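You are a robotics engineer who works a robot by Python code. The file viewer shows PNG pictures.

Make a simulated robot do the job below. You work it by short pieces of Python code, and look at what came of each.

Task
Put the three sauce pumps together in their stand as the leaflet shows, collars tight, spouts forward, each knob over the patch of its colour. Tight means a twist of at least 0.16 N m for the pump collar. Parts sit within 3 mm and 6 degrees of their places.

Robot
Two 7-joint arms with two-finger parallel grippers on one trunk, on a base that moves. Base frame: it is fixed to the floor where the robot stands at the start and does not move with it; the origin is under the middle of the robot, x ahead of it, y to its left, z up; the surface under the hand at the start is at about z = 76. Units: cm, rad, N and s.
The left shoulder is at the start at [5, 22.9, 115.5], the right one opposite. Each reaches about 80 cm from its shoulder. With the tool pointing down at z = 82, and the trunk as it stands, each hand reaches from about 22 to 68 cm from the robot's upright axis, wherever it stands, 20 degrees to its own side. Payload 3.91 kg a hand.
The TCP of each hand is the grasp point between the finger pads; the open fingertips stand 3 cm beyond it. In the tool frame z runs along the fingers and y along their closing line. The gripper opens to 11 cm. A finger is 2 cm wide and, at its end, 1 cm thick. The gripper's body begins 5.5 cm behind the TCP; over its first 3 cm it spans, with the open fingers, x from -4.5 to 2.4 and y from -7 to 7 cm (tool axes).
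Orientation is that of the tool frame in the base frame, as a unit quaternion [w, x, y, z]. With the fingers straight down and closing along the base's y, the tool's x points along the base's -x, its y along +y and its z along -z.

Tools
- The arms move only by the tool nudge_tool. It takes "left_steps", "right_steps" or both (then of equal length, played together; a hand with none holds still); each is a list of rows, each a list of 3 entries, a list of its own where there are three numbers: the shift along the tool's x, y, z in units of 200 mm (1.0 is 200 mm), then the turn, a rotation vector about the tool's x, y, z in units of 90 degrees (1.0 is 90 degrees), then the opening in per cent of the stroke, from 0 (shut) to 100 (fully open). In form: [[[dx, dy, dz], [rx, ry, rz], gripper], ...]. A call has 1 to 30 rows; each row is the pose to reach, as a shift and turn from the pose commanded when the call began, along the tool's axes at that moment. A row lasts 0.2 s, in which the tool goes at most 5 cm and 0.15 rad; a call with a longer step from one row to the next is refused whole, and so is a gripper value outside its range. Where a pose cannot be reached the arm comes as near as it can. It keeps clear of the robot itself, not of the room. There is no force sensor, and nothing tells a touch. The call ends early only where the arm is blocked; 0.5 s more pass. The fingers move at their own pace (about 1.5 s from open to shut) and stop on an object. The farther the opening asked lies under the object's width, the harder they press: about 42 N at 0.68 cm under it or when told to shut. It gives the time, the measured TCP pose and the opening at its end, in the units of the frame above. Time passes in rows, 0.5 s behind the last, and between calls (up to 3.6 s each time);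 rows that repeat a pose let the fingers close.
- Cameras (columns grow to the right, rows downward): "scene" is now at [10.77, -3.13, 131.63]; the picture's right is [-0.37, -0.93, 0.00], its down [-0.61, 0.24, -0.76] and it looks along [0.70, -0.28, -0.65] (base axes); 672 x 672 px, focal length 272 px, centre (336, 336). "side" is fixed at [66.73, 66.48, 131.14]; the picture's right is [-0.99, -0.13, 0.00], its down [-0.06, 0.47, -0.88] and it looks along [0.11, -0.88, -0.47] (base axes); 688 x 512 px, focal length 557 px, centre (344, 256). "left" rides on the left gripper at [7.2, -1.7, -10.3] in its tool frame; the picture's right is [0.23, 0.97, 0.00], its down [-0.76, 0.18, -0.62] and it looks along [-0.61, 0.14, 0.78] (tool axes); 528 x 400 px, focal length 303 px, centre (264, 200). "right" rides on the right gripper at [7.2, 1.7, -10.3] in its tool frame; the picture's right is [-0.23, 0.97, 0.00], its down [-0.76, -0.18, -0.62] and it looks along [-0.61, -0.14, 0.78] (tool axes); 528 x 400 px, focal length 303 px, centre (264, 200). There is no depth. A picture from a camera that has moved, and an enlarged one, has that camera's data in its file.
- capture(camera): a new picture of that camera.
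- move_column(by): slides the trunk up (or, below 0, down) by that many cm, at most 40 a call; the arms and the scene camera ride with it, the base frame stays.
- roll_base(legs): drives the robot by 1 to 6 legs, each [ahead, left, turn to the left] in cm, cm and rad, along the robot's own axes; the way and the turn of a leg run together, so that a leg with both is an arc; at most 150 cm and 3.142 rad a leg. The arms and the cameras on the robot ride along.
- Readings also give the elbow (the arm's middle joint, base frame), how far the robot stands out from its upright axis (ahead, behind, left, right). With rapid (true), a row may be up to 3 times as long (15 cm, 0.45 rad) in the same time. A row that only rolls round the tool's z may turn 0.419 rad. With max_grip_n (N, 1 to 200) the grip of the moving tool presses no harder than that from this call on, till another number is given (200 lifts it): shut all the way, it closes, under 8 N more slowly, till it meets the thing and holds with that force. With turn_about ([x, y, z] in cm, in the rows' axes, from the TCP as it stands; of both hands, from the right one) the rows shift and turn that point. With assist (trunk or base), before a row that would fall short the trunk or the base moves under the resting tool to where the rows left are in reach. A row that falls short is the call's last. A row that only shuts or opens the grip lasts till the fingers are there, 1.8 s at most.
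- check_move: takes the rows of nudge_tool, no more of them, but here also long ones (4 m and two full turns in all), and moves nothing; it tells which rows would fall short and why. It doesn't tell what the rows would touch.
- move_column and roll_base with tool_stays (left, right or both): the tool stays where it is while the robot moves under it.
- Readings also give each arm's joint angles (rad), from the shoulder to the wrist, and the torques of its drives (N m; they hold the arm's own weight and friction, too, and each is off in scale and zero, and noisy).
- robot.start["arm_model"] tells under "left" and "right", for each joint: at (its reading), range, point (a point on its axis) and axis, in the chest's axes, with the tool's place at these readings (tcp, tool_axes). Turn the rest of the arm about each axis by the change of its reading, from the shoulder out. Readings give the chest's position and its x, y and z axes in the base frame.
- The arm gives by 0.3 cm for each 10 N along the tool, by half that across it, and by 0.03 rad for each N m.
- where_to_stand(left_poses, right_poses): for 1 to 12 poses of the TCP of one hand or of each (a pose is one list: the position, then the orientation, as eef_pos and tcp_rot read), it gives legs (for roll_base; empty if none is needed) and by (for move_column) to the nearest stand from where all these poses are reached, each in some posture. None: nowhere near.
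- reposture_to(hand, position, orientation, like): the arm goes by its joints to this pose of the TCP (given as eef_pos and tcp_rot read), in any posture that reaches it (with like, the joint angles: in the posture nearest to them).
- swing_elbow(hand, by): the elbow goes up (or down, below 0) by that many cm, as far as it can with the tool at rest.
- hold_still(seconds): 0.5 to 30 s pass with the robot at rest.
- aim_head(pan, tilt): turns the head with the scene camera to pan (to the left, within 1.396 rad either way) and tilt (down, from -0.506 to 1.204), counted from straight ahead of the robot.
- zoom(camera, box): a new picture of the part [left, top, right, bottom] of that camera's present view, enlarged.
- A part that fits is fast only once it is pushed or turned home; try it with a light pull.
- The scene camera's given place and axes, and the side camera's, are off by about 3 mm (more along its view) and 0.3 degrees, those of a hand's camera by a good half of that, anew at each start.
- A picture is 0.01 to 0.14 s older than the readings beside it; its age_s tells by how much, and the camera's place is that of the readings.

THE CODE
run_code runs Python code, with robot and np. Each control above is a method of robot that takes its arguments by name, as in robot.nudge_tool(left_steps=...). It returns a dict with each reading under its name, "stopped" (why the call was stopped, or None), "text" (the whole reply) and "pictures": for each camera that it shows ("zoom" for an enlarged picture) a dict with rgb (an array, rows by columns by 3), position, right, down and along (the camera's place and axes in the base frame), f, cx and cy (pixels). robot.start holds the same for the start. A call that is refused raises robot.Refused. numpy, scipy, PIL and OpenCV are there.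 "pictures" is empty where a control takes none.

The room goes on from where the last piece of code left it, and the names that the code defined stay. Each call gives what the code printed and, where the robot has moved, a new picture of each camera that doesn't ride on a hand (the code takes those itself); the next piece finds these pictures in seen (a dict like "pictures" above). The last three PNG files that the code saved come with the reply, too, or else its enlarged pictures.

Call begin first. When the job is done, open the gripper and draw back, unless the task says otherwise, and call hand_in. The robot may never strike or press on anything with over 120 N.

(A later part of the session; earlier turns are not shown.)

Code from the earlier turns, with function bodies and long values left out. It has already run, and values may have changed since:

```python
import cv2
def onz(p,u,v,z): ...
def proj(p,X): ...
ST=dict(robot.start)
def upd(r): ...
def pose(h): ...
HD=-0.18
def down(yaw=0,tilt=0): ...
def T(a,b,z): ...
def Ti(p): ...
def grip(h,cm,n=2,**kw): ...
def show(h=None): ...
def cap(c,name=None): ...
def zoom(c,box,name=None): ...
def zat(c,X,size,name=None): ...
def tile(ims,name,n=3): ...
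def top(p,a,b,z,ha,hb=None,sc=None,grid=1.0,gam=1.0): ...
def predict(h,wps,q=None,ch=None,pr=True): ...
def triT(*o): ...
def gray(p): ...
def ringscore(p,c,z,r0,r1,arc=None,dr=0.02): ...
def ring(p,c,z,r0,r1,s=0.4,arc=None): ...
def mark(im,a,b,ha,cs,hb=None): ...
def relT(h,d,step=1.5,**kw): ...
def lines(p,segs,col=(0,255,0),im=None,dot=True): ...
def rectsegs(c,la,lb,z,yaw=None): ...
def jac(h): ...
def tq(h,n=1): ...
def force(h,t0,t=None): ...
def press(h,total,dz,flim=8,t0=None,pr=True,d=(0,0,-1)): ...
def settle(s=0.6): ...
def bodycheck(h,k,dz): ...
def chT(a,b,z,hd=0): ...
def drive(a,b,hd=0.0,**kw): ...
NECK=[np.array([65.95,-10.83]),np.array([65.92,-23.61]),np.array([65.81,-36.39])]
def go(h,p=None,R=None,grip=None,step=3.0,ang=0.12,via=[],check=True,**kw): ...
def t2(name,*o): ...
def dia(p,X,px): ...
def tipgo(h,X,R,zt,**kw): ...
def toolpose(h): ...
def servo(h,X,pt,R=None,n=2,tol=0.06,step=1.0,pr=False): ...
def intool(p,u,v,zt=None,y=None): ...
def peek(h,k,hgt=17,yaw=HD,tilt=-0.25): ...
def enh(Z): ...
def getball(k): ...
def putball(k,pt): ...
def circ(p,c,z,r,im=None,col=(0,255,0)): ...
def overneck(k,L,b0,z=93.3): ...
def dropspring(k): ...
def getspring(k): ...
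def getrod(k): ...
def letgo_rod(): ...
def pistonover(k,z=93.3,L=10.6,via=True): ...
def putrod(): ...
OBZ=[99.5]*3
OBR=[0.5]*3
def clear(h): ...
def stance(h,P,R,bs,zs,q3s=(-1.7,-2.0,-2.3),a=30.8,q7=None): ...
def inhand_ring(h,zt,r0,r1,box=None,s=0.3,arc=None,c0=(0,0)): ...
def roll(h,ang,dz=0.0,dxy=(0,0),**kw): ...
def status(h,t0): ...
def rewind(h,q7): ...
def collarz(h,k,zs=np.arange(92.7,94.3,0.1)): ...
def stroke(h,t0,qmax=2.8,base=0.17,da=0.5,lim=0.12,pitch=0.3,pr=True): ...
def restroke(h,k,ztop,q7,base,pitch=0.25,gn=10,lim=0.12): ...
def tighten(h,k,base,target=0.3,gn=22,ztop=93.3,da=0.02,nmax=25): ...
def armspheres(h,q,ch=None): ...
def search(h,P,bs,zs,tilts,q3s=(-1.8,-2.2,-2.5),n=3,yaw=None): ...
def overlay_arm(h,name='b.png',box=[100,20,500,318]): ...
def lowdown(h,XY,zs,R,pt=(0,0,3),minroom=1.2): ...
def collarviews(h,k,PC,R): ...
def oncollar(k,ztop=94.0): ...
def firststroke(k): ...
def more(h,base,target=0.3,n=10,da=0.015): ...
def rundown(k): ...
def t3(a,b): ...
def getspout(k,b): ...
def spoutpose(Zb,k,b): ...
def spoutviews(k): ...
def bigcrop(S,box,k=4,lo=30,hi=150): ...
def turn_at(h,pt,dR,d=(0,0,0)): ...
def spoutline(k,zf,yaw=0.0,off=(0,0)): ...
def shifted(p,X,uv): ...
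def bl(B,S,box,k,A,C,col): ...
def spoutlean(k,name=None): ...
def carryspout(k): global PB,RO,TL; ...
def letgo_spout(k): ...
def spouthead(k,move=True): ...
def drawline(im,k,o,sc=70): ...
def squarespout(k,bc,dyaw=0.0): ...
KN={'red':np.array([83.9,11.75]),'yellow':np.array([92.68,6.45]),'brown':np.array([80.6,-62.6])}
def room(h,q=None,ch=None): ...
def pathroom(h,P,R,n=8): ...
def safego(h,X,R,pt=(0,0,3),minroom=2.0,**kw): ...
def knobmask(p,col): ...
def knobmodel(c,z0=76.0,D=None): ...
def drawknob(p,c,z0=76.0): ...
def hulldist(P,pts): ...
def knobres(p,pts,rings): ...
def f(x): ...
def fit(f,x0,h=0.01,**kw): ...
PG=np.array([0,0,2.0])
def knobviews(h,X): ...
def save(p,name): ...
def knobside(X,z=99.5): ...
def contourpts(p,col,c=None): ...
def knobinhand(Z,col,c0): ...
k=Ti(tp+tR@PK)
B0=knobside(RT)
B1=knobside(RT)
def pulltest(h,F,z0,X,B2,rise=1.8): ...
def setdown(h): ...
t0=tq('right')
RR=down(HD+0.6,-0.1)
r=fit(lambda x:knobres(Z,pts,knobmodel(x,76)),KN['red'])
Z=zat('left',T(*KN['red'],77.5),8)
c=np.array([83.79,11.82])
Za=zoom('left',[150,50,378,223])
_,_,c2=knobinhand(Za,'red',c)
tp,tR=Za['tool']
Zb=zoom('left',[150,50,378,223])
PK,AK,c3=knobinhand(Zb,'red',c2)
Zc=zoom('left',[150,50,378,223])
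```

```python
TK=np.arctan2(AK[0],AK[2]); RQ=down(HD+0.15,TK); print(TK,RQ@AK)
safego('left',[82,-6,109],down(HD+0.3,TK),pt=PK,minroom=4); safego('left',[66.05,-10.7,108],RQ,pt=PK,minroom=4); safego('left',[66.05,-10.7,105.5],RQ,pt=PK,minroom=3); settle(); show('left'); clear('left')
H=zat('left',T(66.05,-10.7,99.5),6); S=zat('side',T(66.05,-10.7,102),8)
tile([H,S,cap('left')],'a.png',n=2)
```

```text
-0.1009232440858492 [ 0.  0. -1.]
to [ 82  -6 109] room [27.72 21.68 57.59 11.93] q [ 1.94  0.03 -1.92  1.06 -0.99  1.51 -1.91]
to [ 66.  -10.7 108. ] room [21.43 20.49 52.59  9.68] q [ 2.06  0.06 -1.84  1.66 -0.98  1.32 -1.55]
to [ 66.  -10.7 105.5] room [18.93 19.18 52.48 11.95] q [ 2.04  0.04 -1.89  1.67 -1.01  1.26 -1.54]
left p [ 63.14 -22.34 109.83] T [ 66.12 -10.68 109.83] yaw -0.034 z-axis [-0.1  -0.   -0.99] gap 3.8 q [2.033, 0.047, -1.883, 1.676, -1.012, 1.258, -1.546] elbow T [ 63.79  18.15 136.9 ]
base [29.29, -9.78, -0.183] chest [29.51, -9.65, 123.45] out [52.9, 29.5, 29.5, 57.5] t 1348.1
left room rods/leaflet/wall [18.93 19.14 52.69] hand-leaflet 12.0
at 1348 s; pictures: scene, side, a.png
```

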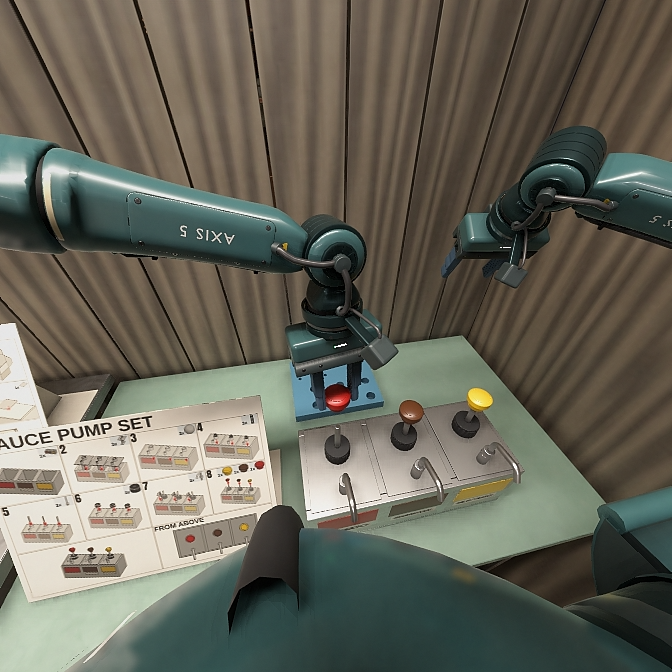

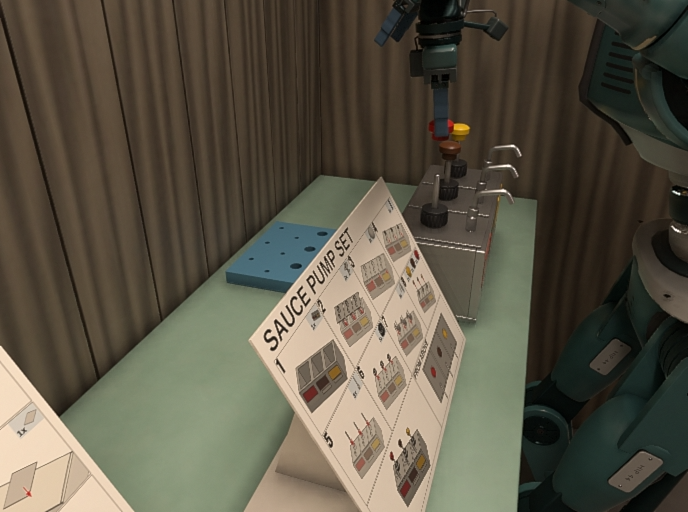

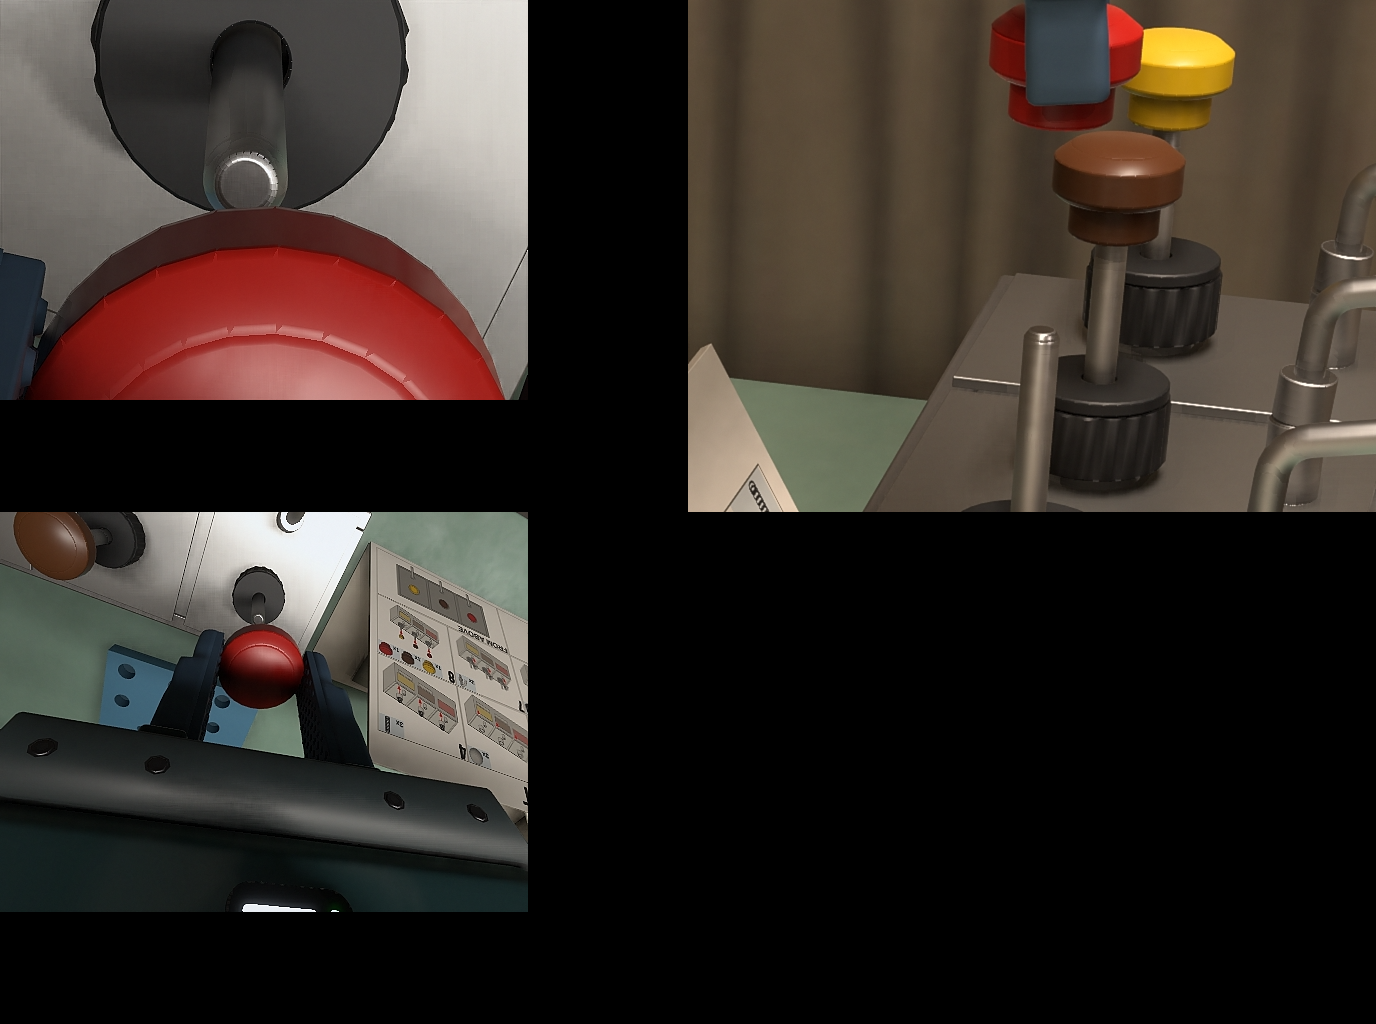

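```python
RT=Ti(onz(H,246,182,99.45)); print(RT)
print(servo('left',[RT[0],RT[1],101.5],PK,RQ,n=2,step=1.5)); print(servo('left',[RT[0],RT[1],100.1],PK,RQ,n=3,tol=0.05)); H2,S2=knobviews('left',RT)
C=zat('scene',T(RT[0],RT[1],99),8); c_=proj(C,T(RT[0],RT[1],98.5)); box=np.array([c_[0]-110,c_[1]-170,c_[0]+110,c_[1]+170]).astype(int); B=bigcrop(C,box,k=2.5,lo=10,hi=190)
for db in(-2,-.45,.45,2): bl(B,C,box,2.5,T(RT[0],RT[1]+db,93.3),T(RT[0],RT[1]+db,103),(0,255,0))
save(B,'b.png')
```

```text
[ 65.93 -10.95  99.45]
[ 0.14 -0.1   0.03]
[ 0.06  0.13 -0.05]
knob bottom [ 66.   -10.81 100.05] axis [-0.  0. -1.]
at 1352 s; pictures: scene, side, a.png, b.png
```

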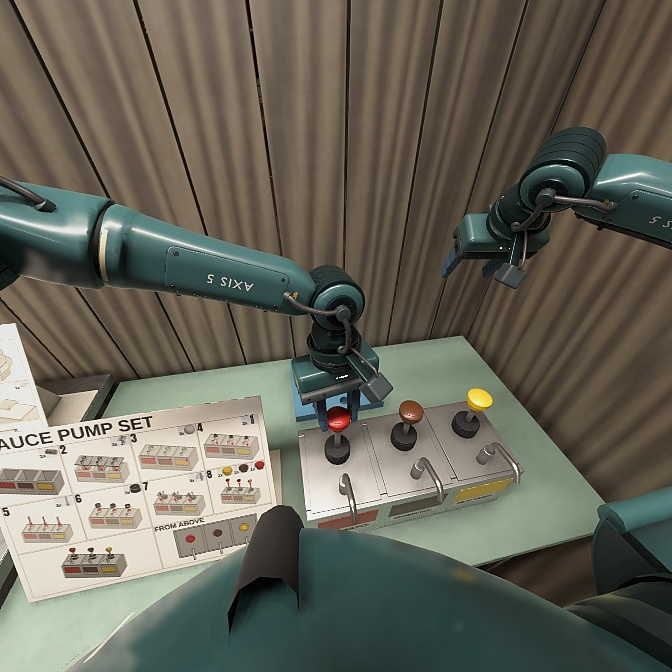

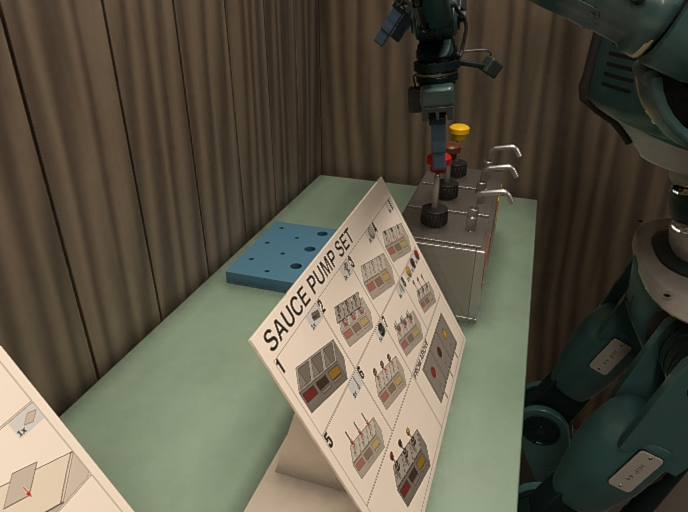

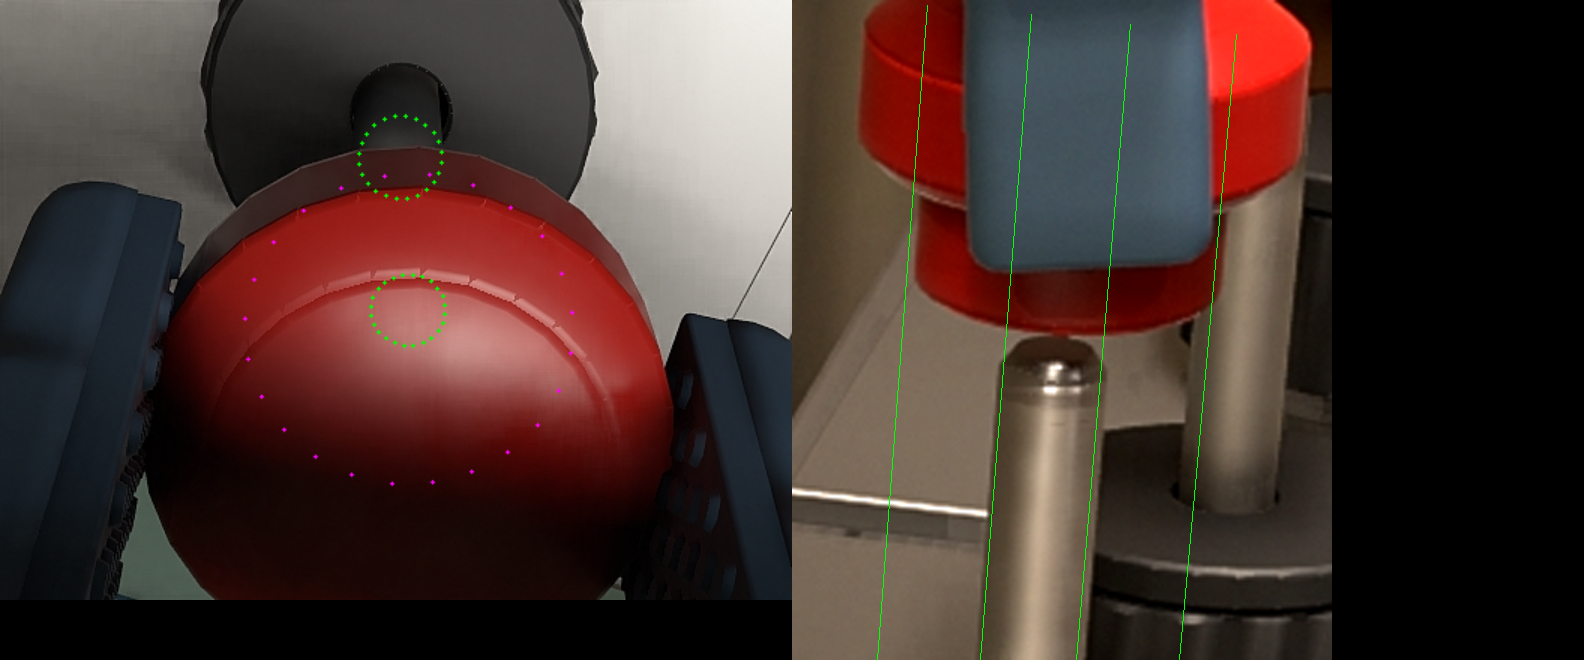

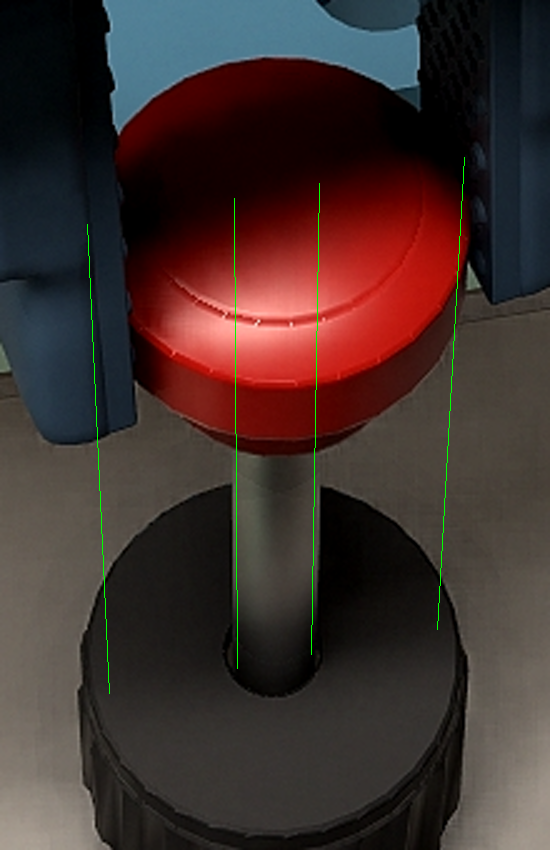

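```python
pts=contourpts(C,'red'); r=fit(lambda x:knobres(C,pts,knobmodel(x,100.05)),[66,-10.85],f_scale=0.5); print(r.x,np.median(np.abs(r.fun)))
print('rod b in this picture', Ti(onz(C,box[0]+276/2.5,box[1]+480/2.5,98.0)), Ti(onz(C,box[0]+274/2.5,box[1]+650/2.5,93.4)),Ti(C['position']))
im=drawknob(C,r.x,100.05); save(cv2.resize(im[box[1]:box[3],box[0]-20:box[2]+20],None,fx=2.5,fy=2.5),'a.png')
```

```text
[ 66.02 -11.04] 1.3055120041657926
rod b in this picture [ 65.57 -10.88  98.  ] [ 66.02 -10.96  93.4 ] [ 41.94  -5.85 139.73]
at 1352 s; pictures: a.png
```

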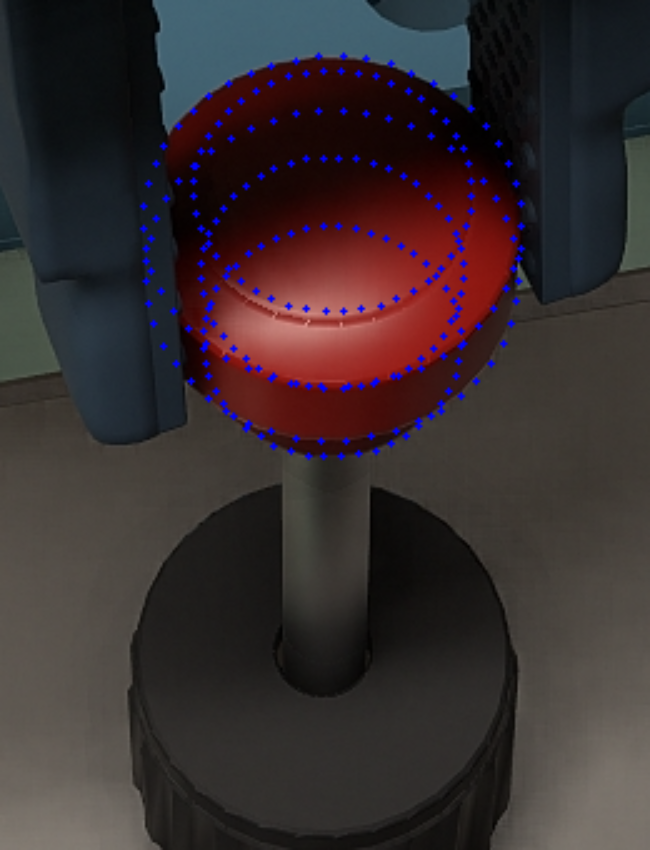

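```python
print(servo('left',[66.07,-10.83,99.9],PK,RQ,n=3,tol=0.04)); settle()
tp,tR=toolpose('left'); k=Ti(tp+tR@PK); assert np.linalg.norm(k[:2]-[66.07,-10.83])<0.15
t0=tq('left'); B0=knobside(RT)
d,F=press('left',2.6,0.2,flim=8,t0=t0); tp,tR=toolpose('left'); print('knob bottom',Ti(tp+tR@PK)); B1=knobside(RT); tile([B0,B1],'b.png')
```

```text
[-0.02  0.14 -0.09]
Traceback (most recent call last):
  File "code172", line 2, in <module>
    tp,tR=toolpose('left'); k=Ti(tp+tR@PK); assert np.linalg.norm(k[:2]-[66.07,-10.83])<0.15
                                                   ^^^^^^^^^^^^^^^^^^^^^^^^^^^^^^^^^^^^^^^^^
AssertionError
at 1354 s; pictures: scene, side
```

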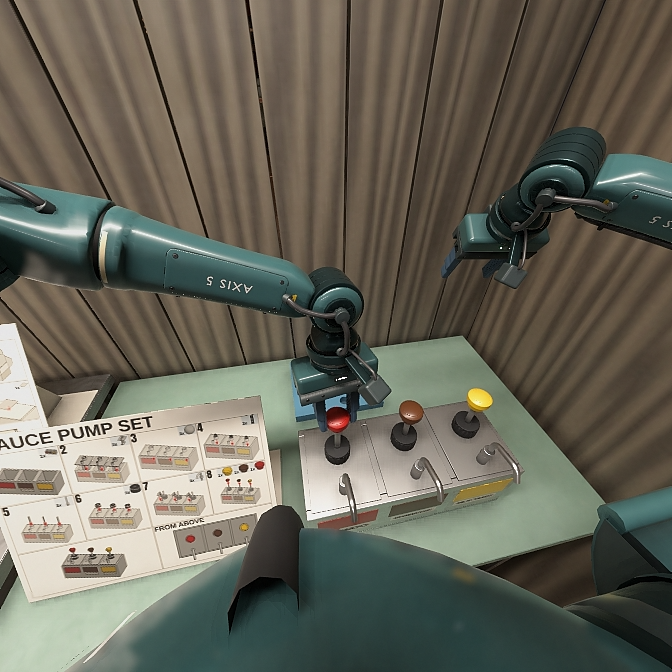

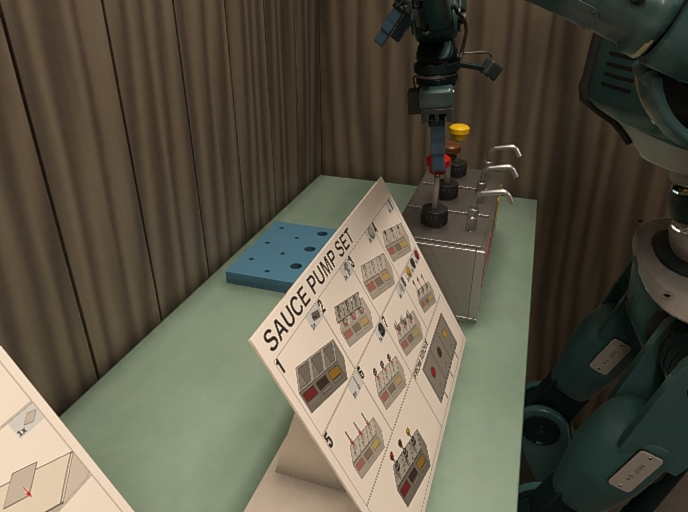

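```python
def sceneview(X):
    C=zat('scene',T(X[0],X[1],99),8); c_=proj(C,T(X[0],X[1],98.5)); box=np.array([c_[0]-110,c_[1]-170,c_[0]+110,c_[1]+170]).astype(int); B=bigcrop(C,box,k=2.5,lo=10,hi=190)
    for db in(-2,-.45,.45,2): bl(B,C,box,2.5,T(X[0],X[1]+db,93.3),T(X[0],X[1]+db,103),(0,255,0))
    return B
H2,S2=knobviews('left',RT); save(sceneview(RT),'b.png')
```

```text
knob bottom [ 66.07 -10.68  99.8 ] axis [ 0.  0. -1.]
at 1355 s; pictures: scene, side, a.png, b.png
```

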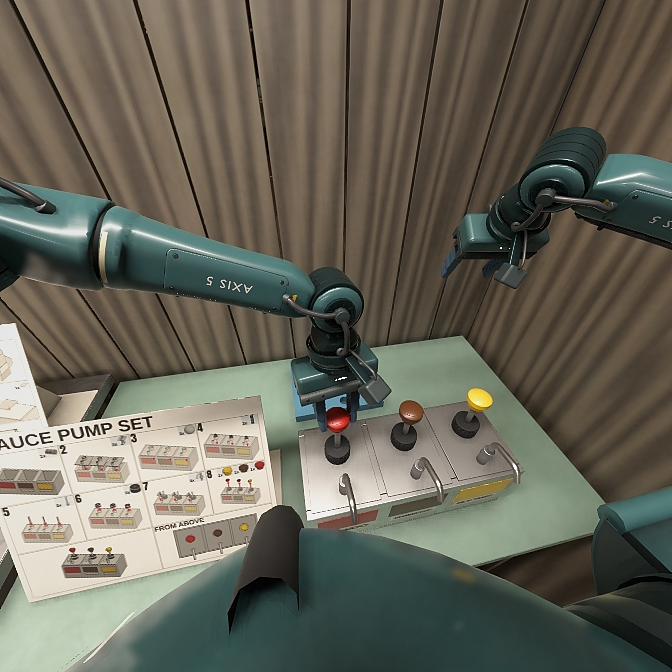

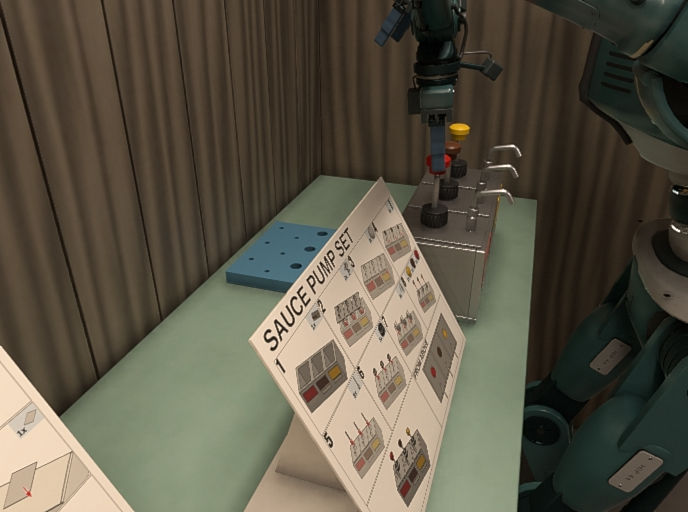

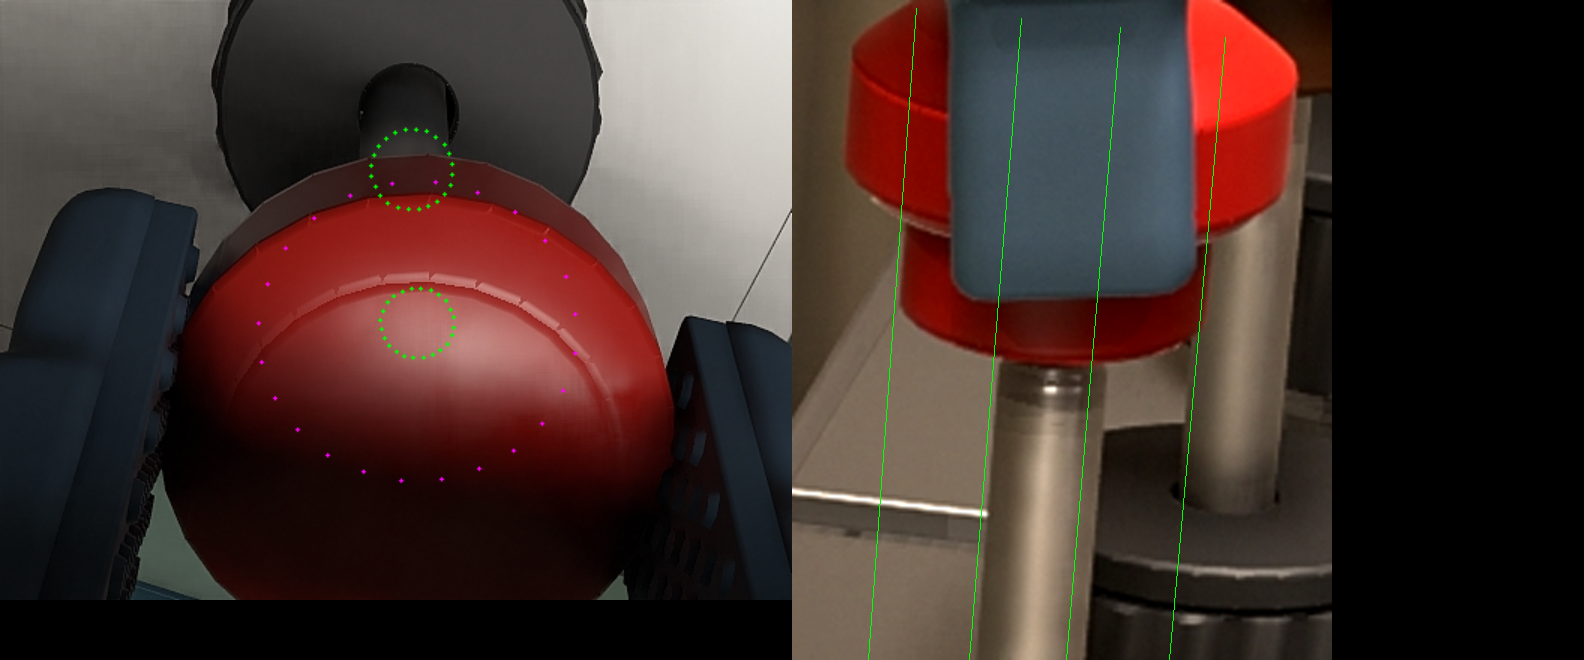

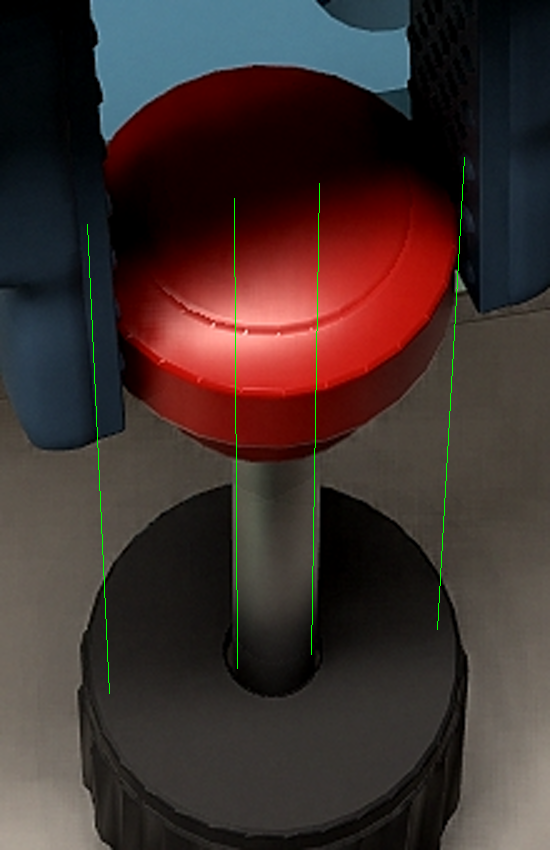

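```python
relT('left',[-0.02,-0.16,0],step=1.0); H2,S2=knobviews('left',RT); save(sceneview(RT),'b.png')
```

```text
knob bottom [ 66.   -10.94  99.82] axis [ 0.  0. -1.]
at 1356 s; pictures: scene, side, a.png, b.png
```

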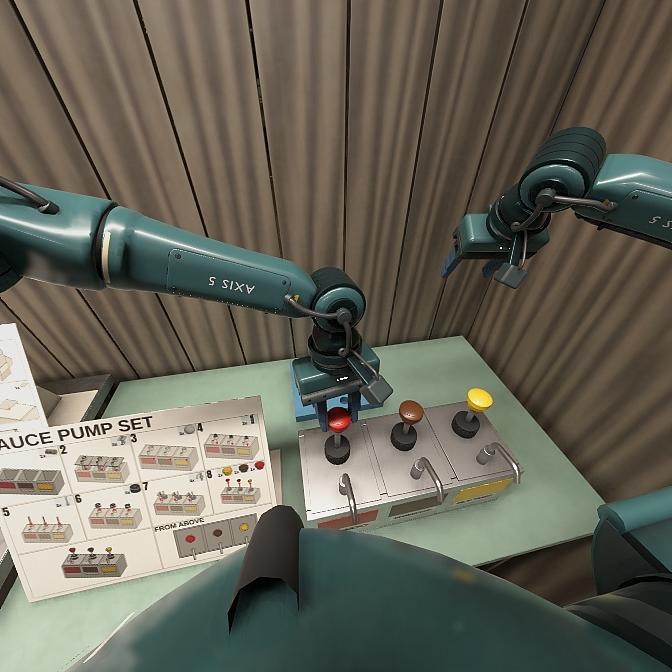

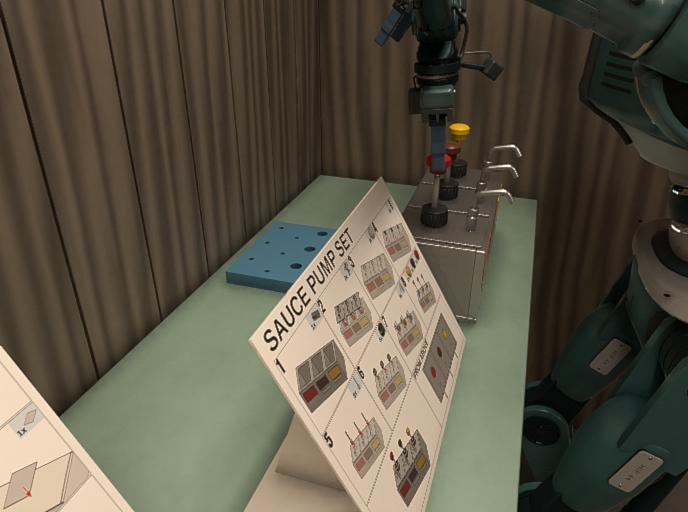

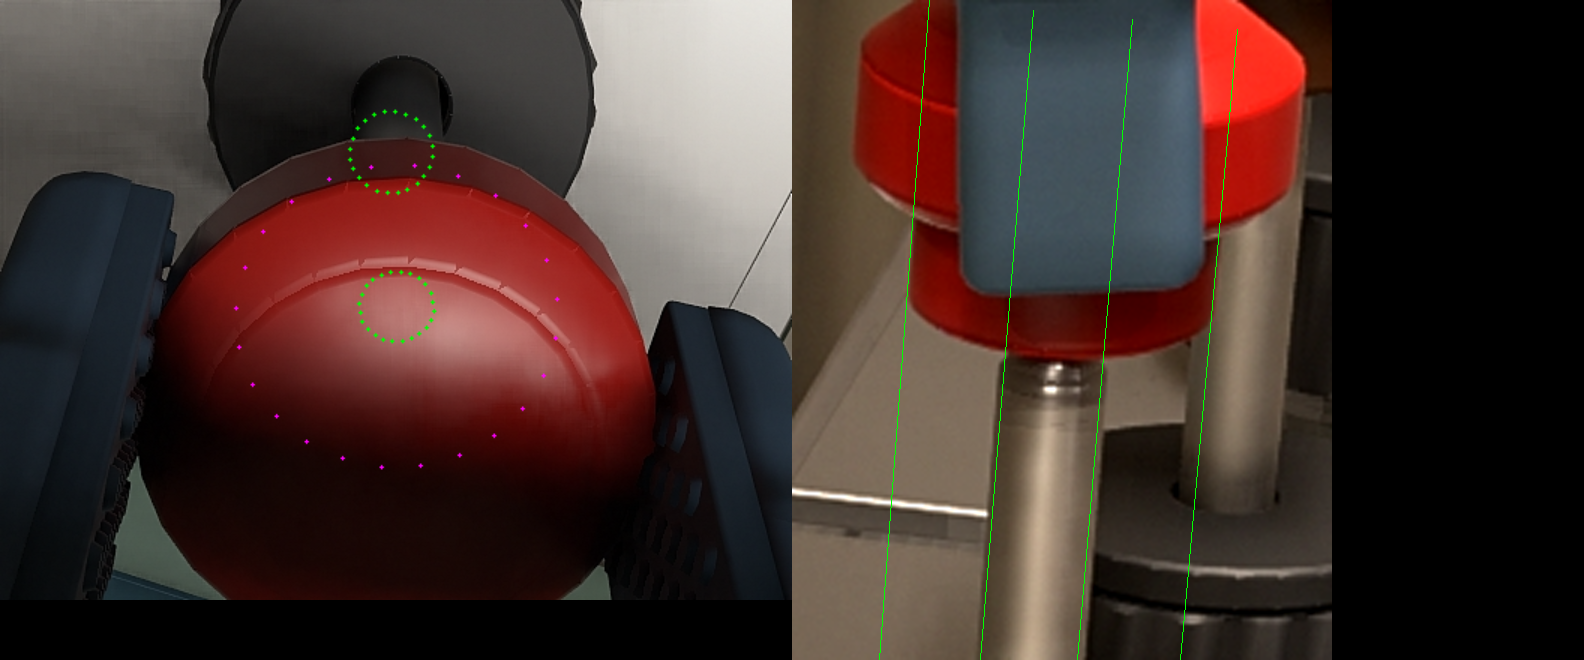

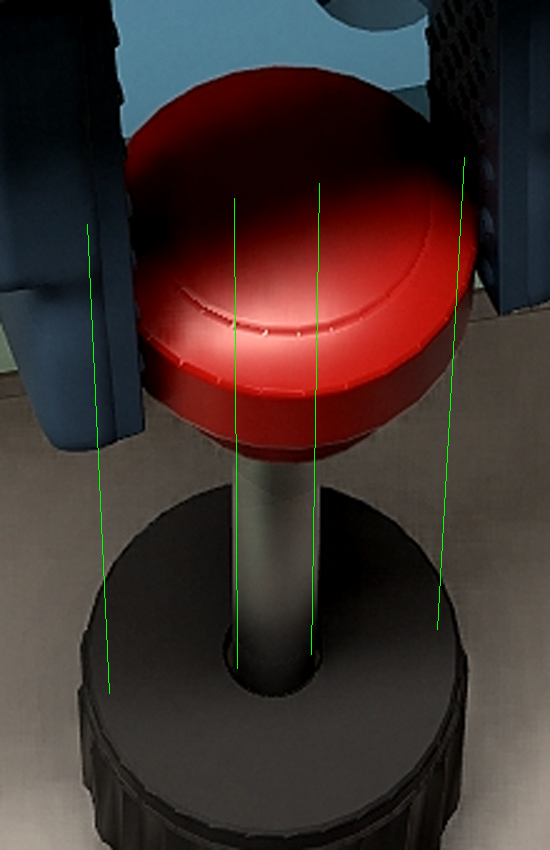

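```python
t0=tq('left'); B0=knobside(RT); relT('left',[0.02,0.04,-0.15],step=1.0)
d,F=press('left',2.4,0.2,flim=8,t0=t0); tp,tR=toolpose('left'); print('knob bottom',Ti(tp+tR@PK)); B1=knobside(RT); tile([B0,B1],'b.png')
```

```text
0.20 [ 66.15 -10.89 103.69] [-0.06  1.25  1.38 -0.15  0.03 -0.02]
0.40 [ 66.1  -10.88 103.42] [-0.03  1.25  1.61 -0.15  0.04  0.  ]
0.60 [ 66.09 -10.92 103.3 ] [-0.74  2.6   3.07 -0.3  -0.03  0.01]
0.80 [ 66.16 -10.9  103.04] [ 1.02  0.66  1.16 -0.02  0.26 -0.05]
1.00 [ 66.09 -10.9  102.92] [ 0.07  1.61  1.52 -0.19  0.08 -0.01]
1.20 [ 66.1  -10.98 102.67] [ 0.01  1.72  1.52 -0.21  0.08 -0.  ]
1.40 [ 66.08 -10.92 102.38] [-0.56  2.23  1.41 -0.39 -0.13  0.05]
1.60 [ 66.06 -10.89 102.39] [-1.14  3.21  6.86 -0.32 -0.1   0.08]
1.80 [ 66.09 -10.89 102.39] [-2.14  4.77 12.36 -0.38  0.12  0.04]
knob bottom [ 65.93 -10.91  98.27]
at 1361 s; pictures: scene, side, b.png
```

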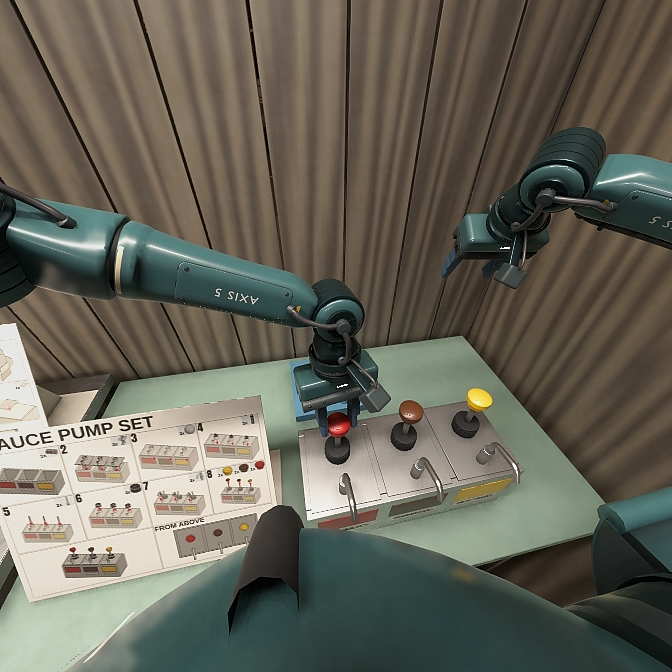

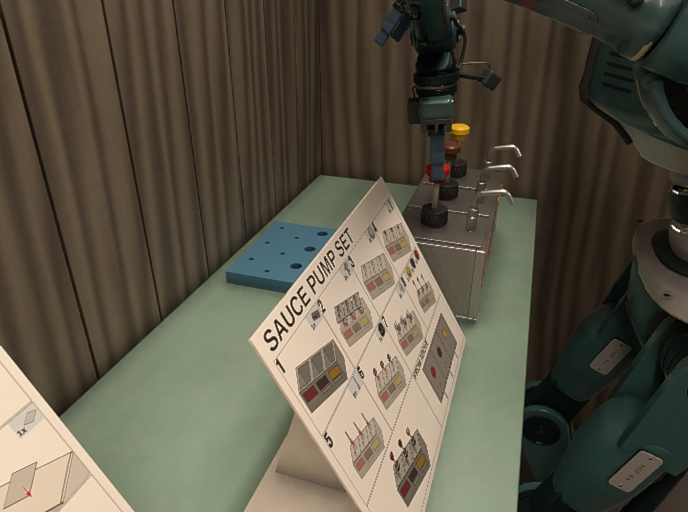

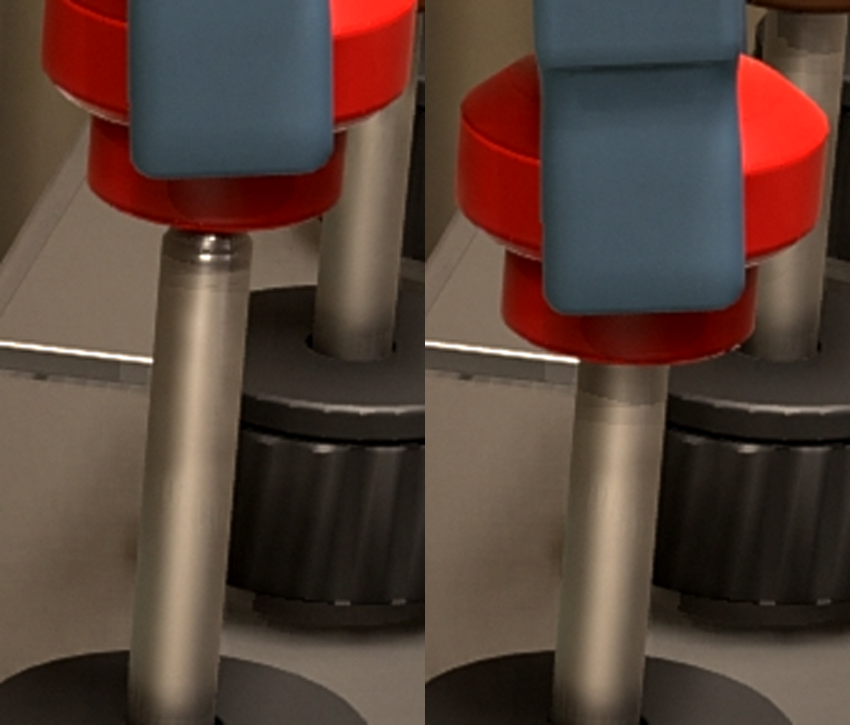

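```python
d,F=press('left',1.5,0.15,flim=26,t0=t0); tp,tR=toolpose('left'); print('knob bottom',Ti(tp+tR@PK)); B2=knobside(RT,100.0); z0=pose('left')[0][2]
Bs_=pulltest('left',F,z0,RT,B2,rise=1.75); tile([B2,Bs_[-1]],'a.png')
```

```text
0.15 [ 66.08 -10.9  102.39] [ 1.22  0.81 12.97  0.45  0.57 -0.07]
0.30 [ 66.08 -10.91 102.38] [-0.91  3.09 16.62  0.11  0.21 -0.  ]
0.45 [ 66.07 -10.91 102.38] [ 0.8   1.7  20.2   0.51  0.56 -0.06]
0.60 [ 66.06 -10.91 102.38] [-1.54  5.53 25.82 -0.13  0.03 -0.  ]
0.75 [ 66.06 -10.92 102.38] [-1.02  5.09 28.16  0.01  0.18  0.03]
knob bottom [ 65.95 -10.97  98.29]
q7 -1.52  tau7 0.26 pos [ 66.08 -10.93 102.38] F [-1.17  2.63 20.75] gap 3.81
q7 -1.52  tau7 0.23 pos [ 66.06 -10.92 102.38] F [ 0.42  0.5  13.19] gap 3.81
q7 -1.52  tau7 0.30 pos [ 66.05 -10.91 102.39] F [ 1.52 -1.04  5.76] gap 3.81
q7 -1.52  tau7 0.31 pos [ 66.01 -10.89 102.56] F [ 0.75 -1.12 -0.42] gap 3.81
q7 -1.52  tau7 0.31 pos [ 66.06 -10.83 102.79] F [ 1.39 -2.38 -0.67] gap 3.81
q7 -1.52  tau7 0.31 pos [ 66.13 -10.74 102.98] F [ 1.27 -1.98 -1.33] gap 3.81
q7 -1.52  tau7 0.29 pos [ 66.2  -10.88 103.32] F [-0.34  0.98 -0.6 ] gap 3.81
q7 -1.52  tau7 0.30 pos [ 66.1  -10.93 103.71] F [ 0.08 -0.95 -1.24] gap 3.81
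q7 -1.52  tau7 0.31 pos [ 66.19 -10.85 103.93] F [-0.27 -0.28 -1.64] gap 3.81
q7 -1.53  tau7 0.29 pos [ 66.18 -10.87 104.19] F [-0.9  -0.54 -1.28] gap 3.81
collar shift (0.012476450986540044, -0.10584897854483444)
at 1368 s; pictures: scene, side, a.png
```

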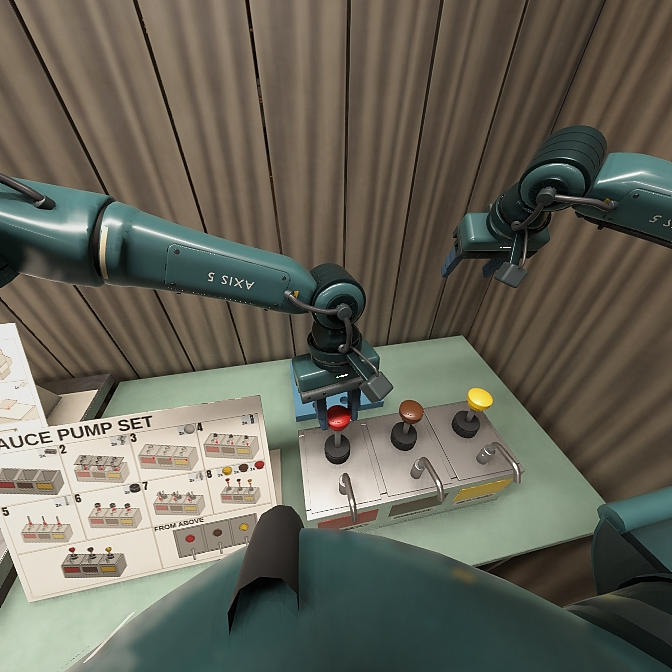

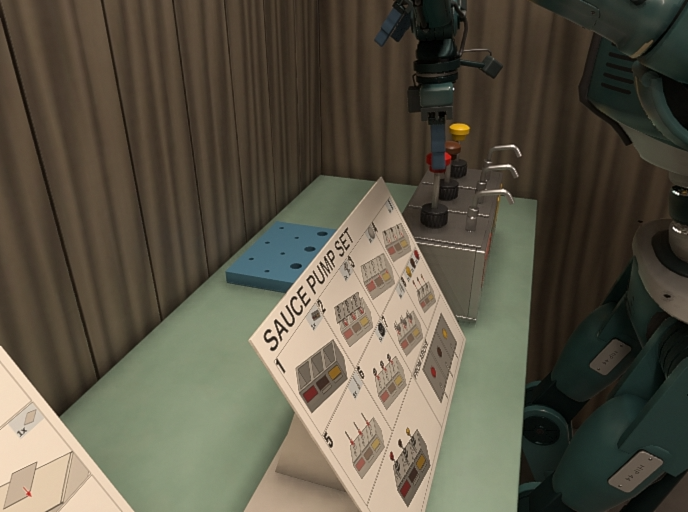

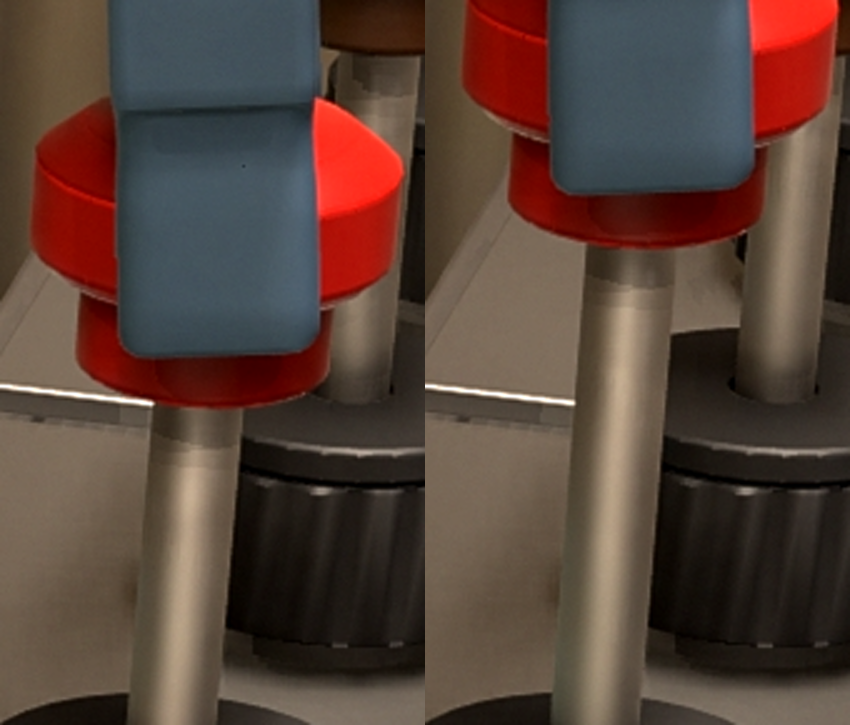

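```python
setdown('left'); OBZ[0]=101.4; OBR[0]=2.0
safego('left',[68,-6,114],RQ,minroom=3); safego('left',[74,16,122],down(HD+0.4,0.5),minroom=5); settle(); show()
C=zat('scene',T(62,-23.6,91),50); S=zat('side',T(62,-23.6,94),26); save(C,'a.png'); save(S,'b.png')
```

```text
q7 -1.52  tau7 0.26 pos [ 66.26 -10.82 102.35] F [-2.85  2.67 14.32] gap 3.81
knob bottom [ 66.12 -10.92  98.29]
q7 -1.52  tau7 0.21 pos [ 66.24 -10.8  102.35] F [-1.5   1.01  8.09] gap 3.81
6.5
to [ 68  -6 114] room [16.61 18.64 52.93 10.35] q [ 2.14  0.2  -1.83  1.66 -0.92  1.42 -1.67]
to [ 74  16 122] room [25.94 24.37 59.75 12.83] q [ 2.5   0.75 -2.01  2.07 -1.39  1.5  -1.56]
left p [ 74.32   2.09 124.53] T [ 72.75  15.36 124.53] yaw 0.217 z-axis [ 0.47  0.1  -0.88] gap 6.5 q [2.512, 0.749, -2.025, 2.075, -1.381, 1.484, -1.566] elbow T [ 50.43  38.52 142.27]
right p [ 72.21 -51.48 118.86] T [ 80.26 -37.72 118.86] yaw -0.376 z-axis [ 0.53 -0.21 -0.82] gap 6.53 q [1.983, 1.199, -1.689, 1.983, -1.829, 1.417, -2.154] elbow T [ 48.08 -55.11 128.56]
base [29.29, -9.78, -0.183] chest [29.37, -9.59, 123.4] out [52.9, 29.5, 49.5, 57.5] t 1379.4
at 1379 s; pictures: scene, side, a.png, b.png
```

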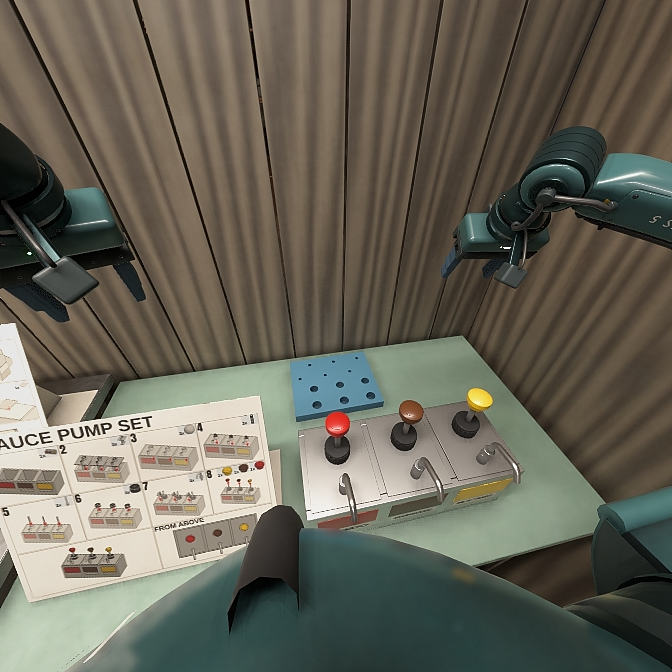

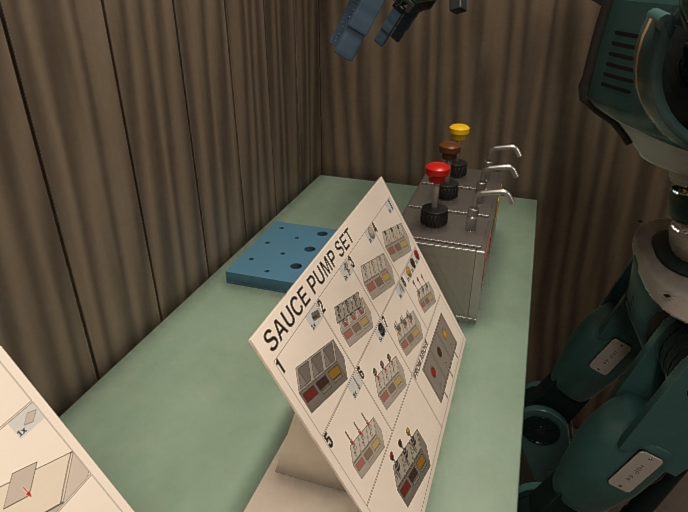

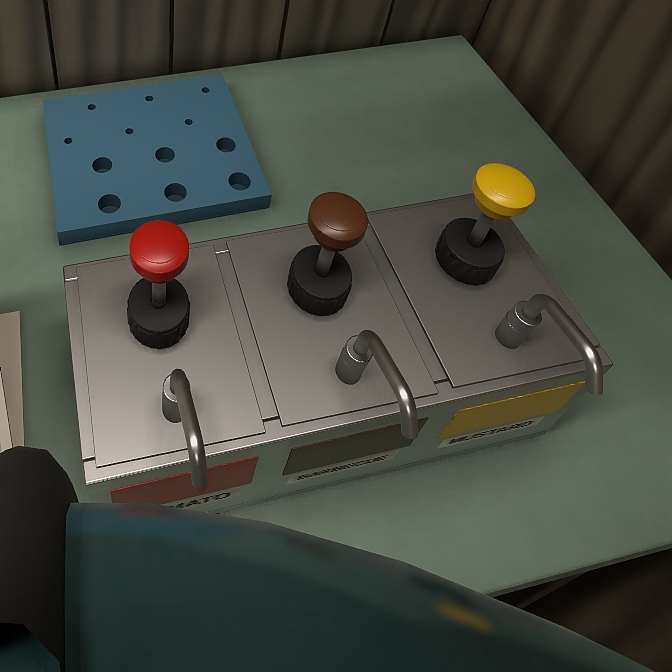

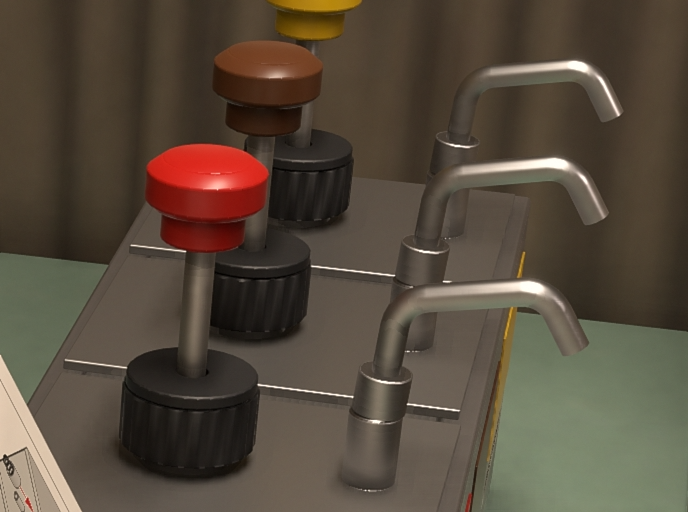

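```python
ims=[]
for k in range(3):
    C=zat('scene',T(63.8,NECK[k][1],90.2),27); ims.append(top(C,63.8,NECK[k][1],90.15,10.5,8,sc=32,gam=.6))
tile(ims,'a.png')
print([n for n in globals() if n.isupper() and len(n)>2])
```

```text
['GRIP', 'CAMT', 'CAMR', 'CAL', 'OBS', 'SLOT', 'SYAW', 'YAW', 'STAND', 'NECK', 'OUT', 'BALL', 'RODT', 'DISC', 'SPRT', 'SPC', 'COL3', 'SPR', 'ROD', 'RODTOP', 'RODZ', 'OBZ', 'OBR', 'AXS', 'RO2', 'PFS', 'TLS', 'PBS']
at 1379 s; pictures: a.png
```

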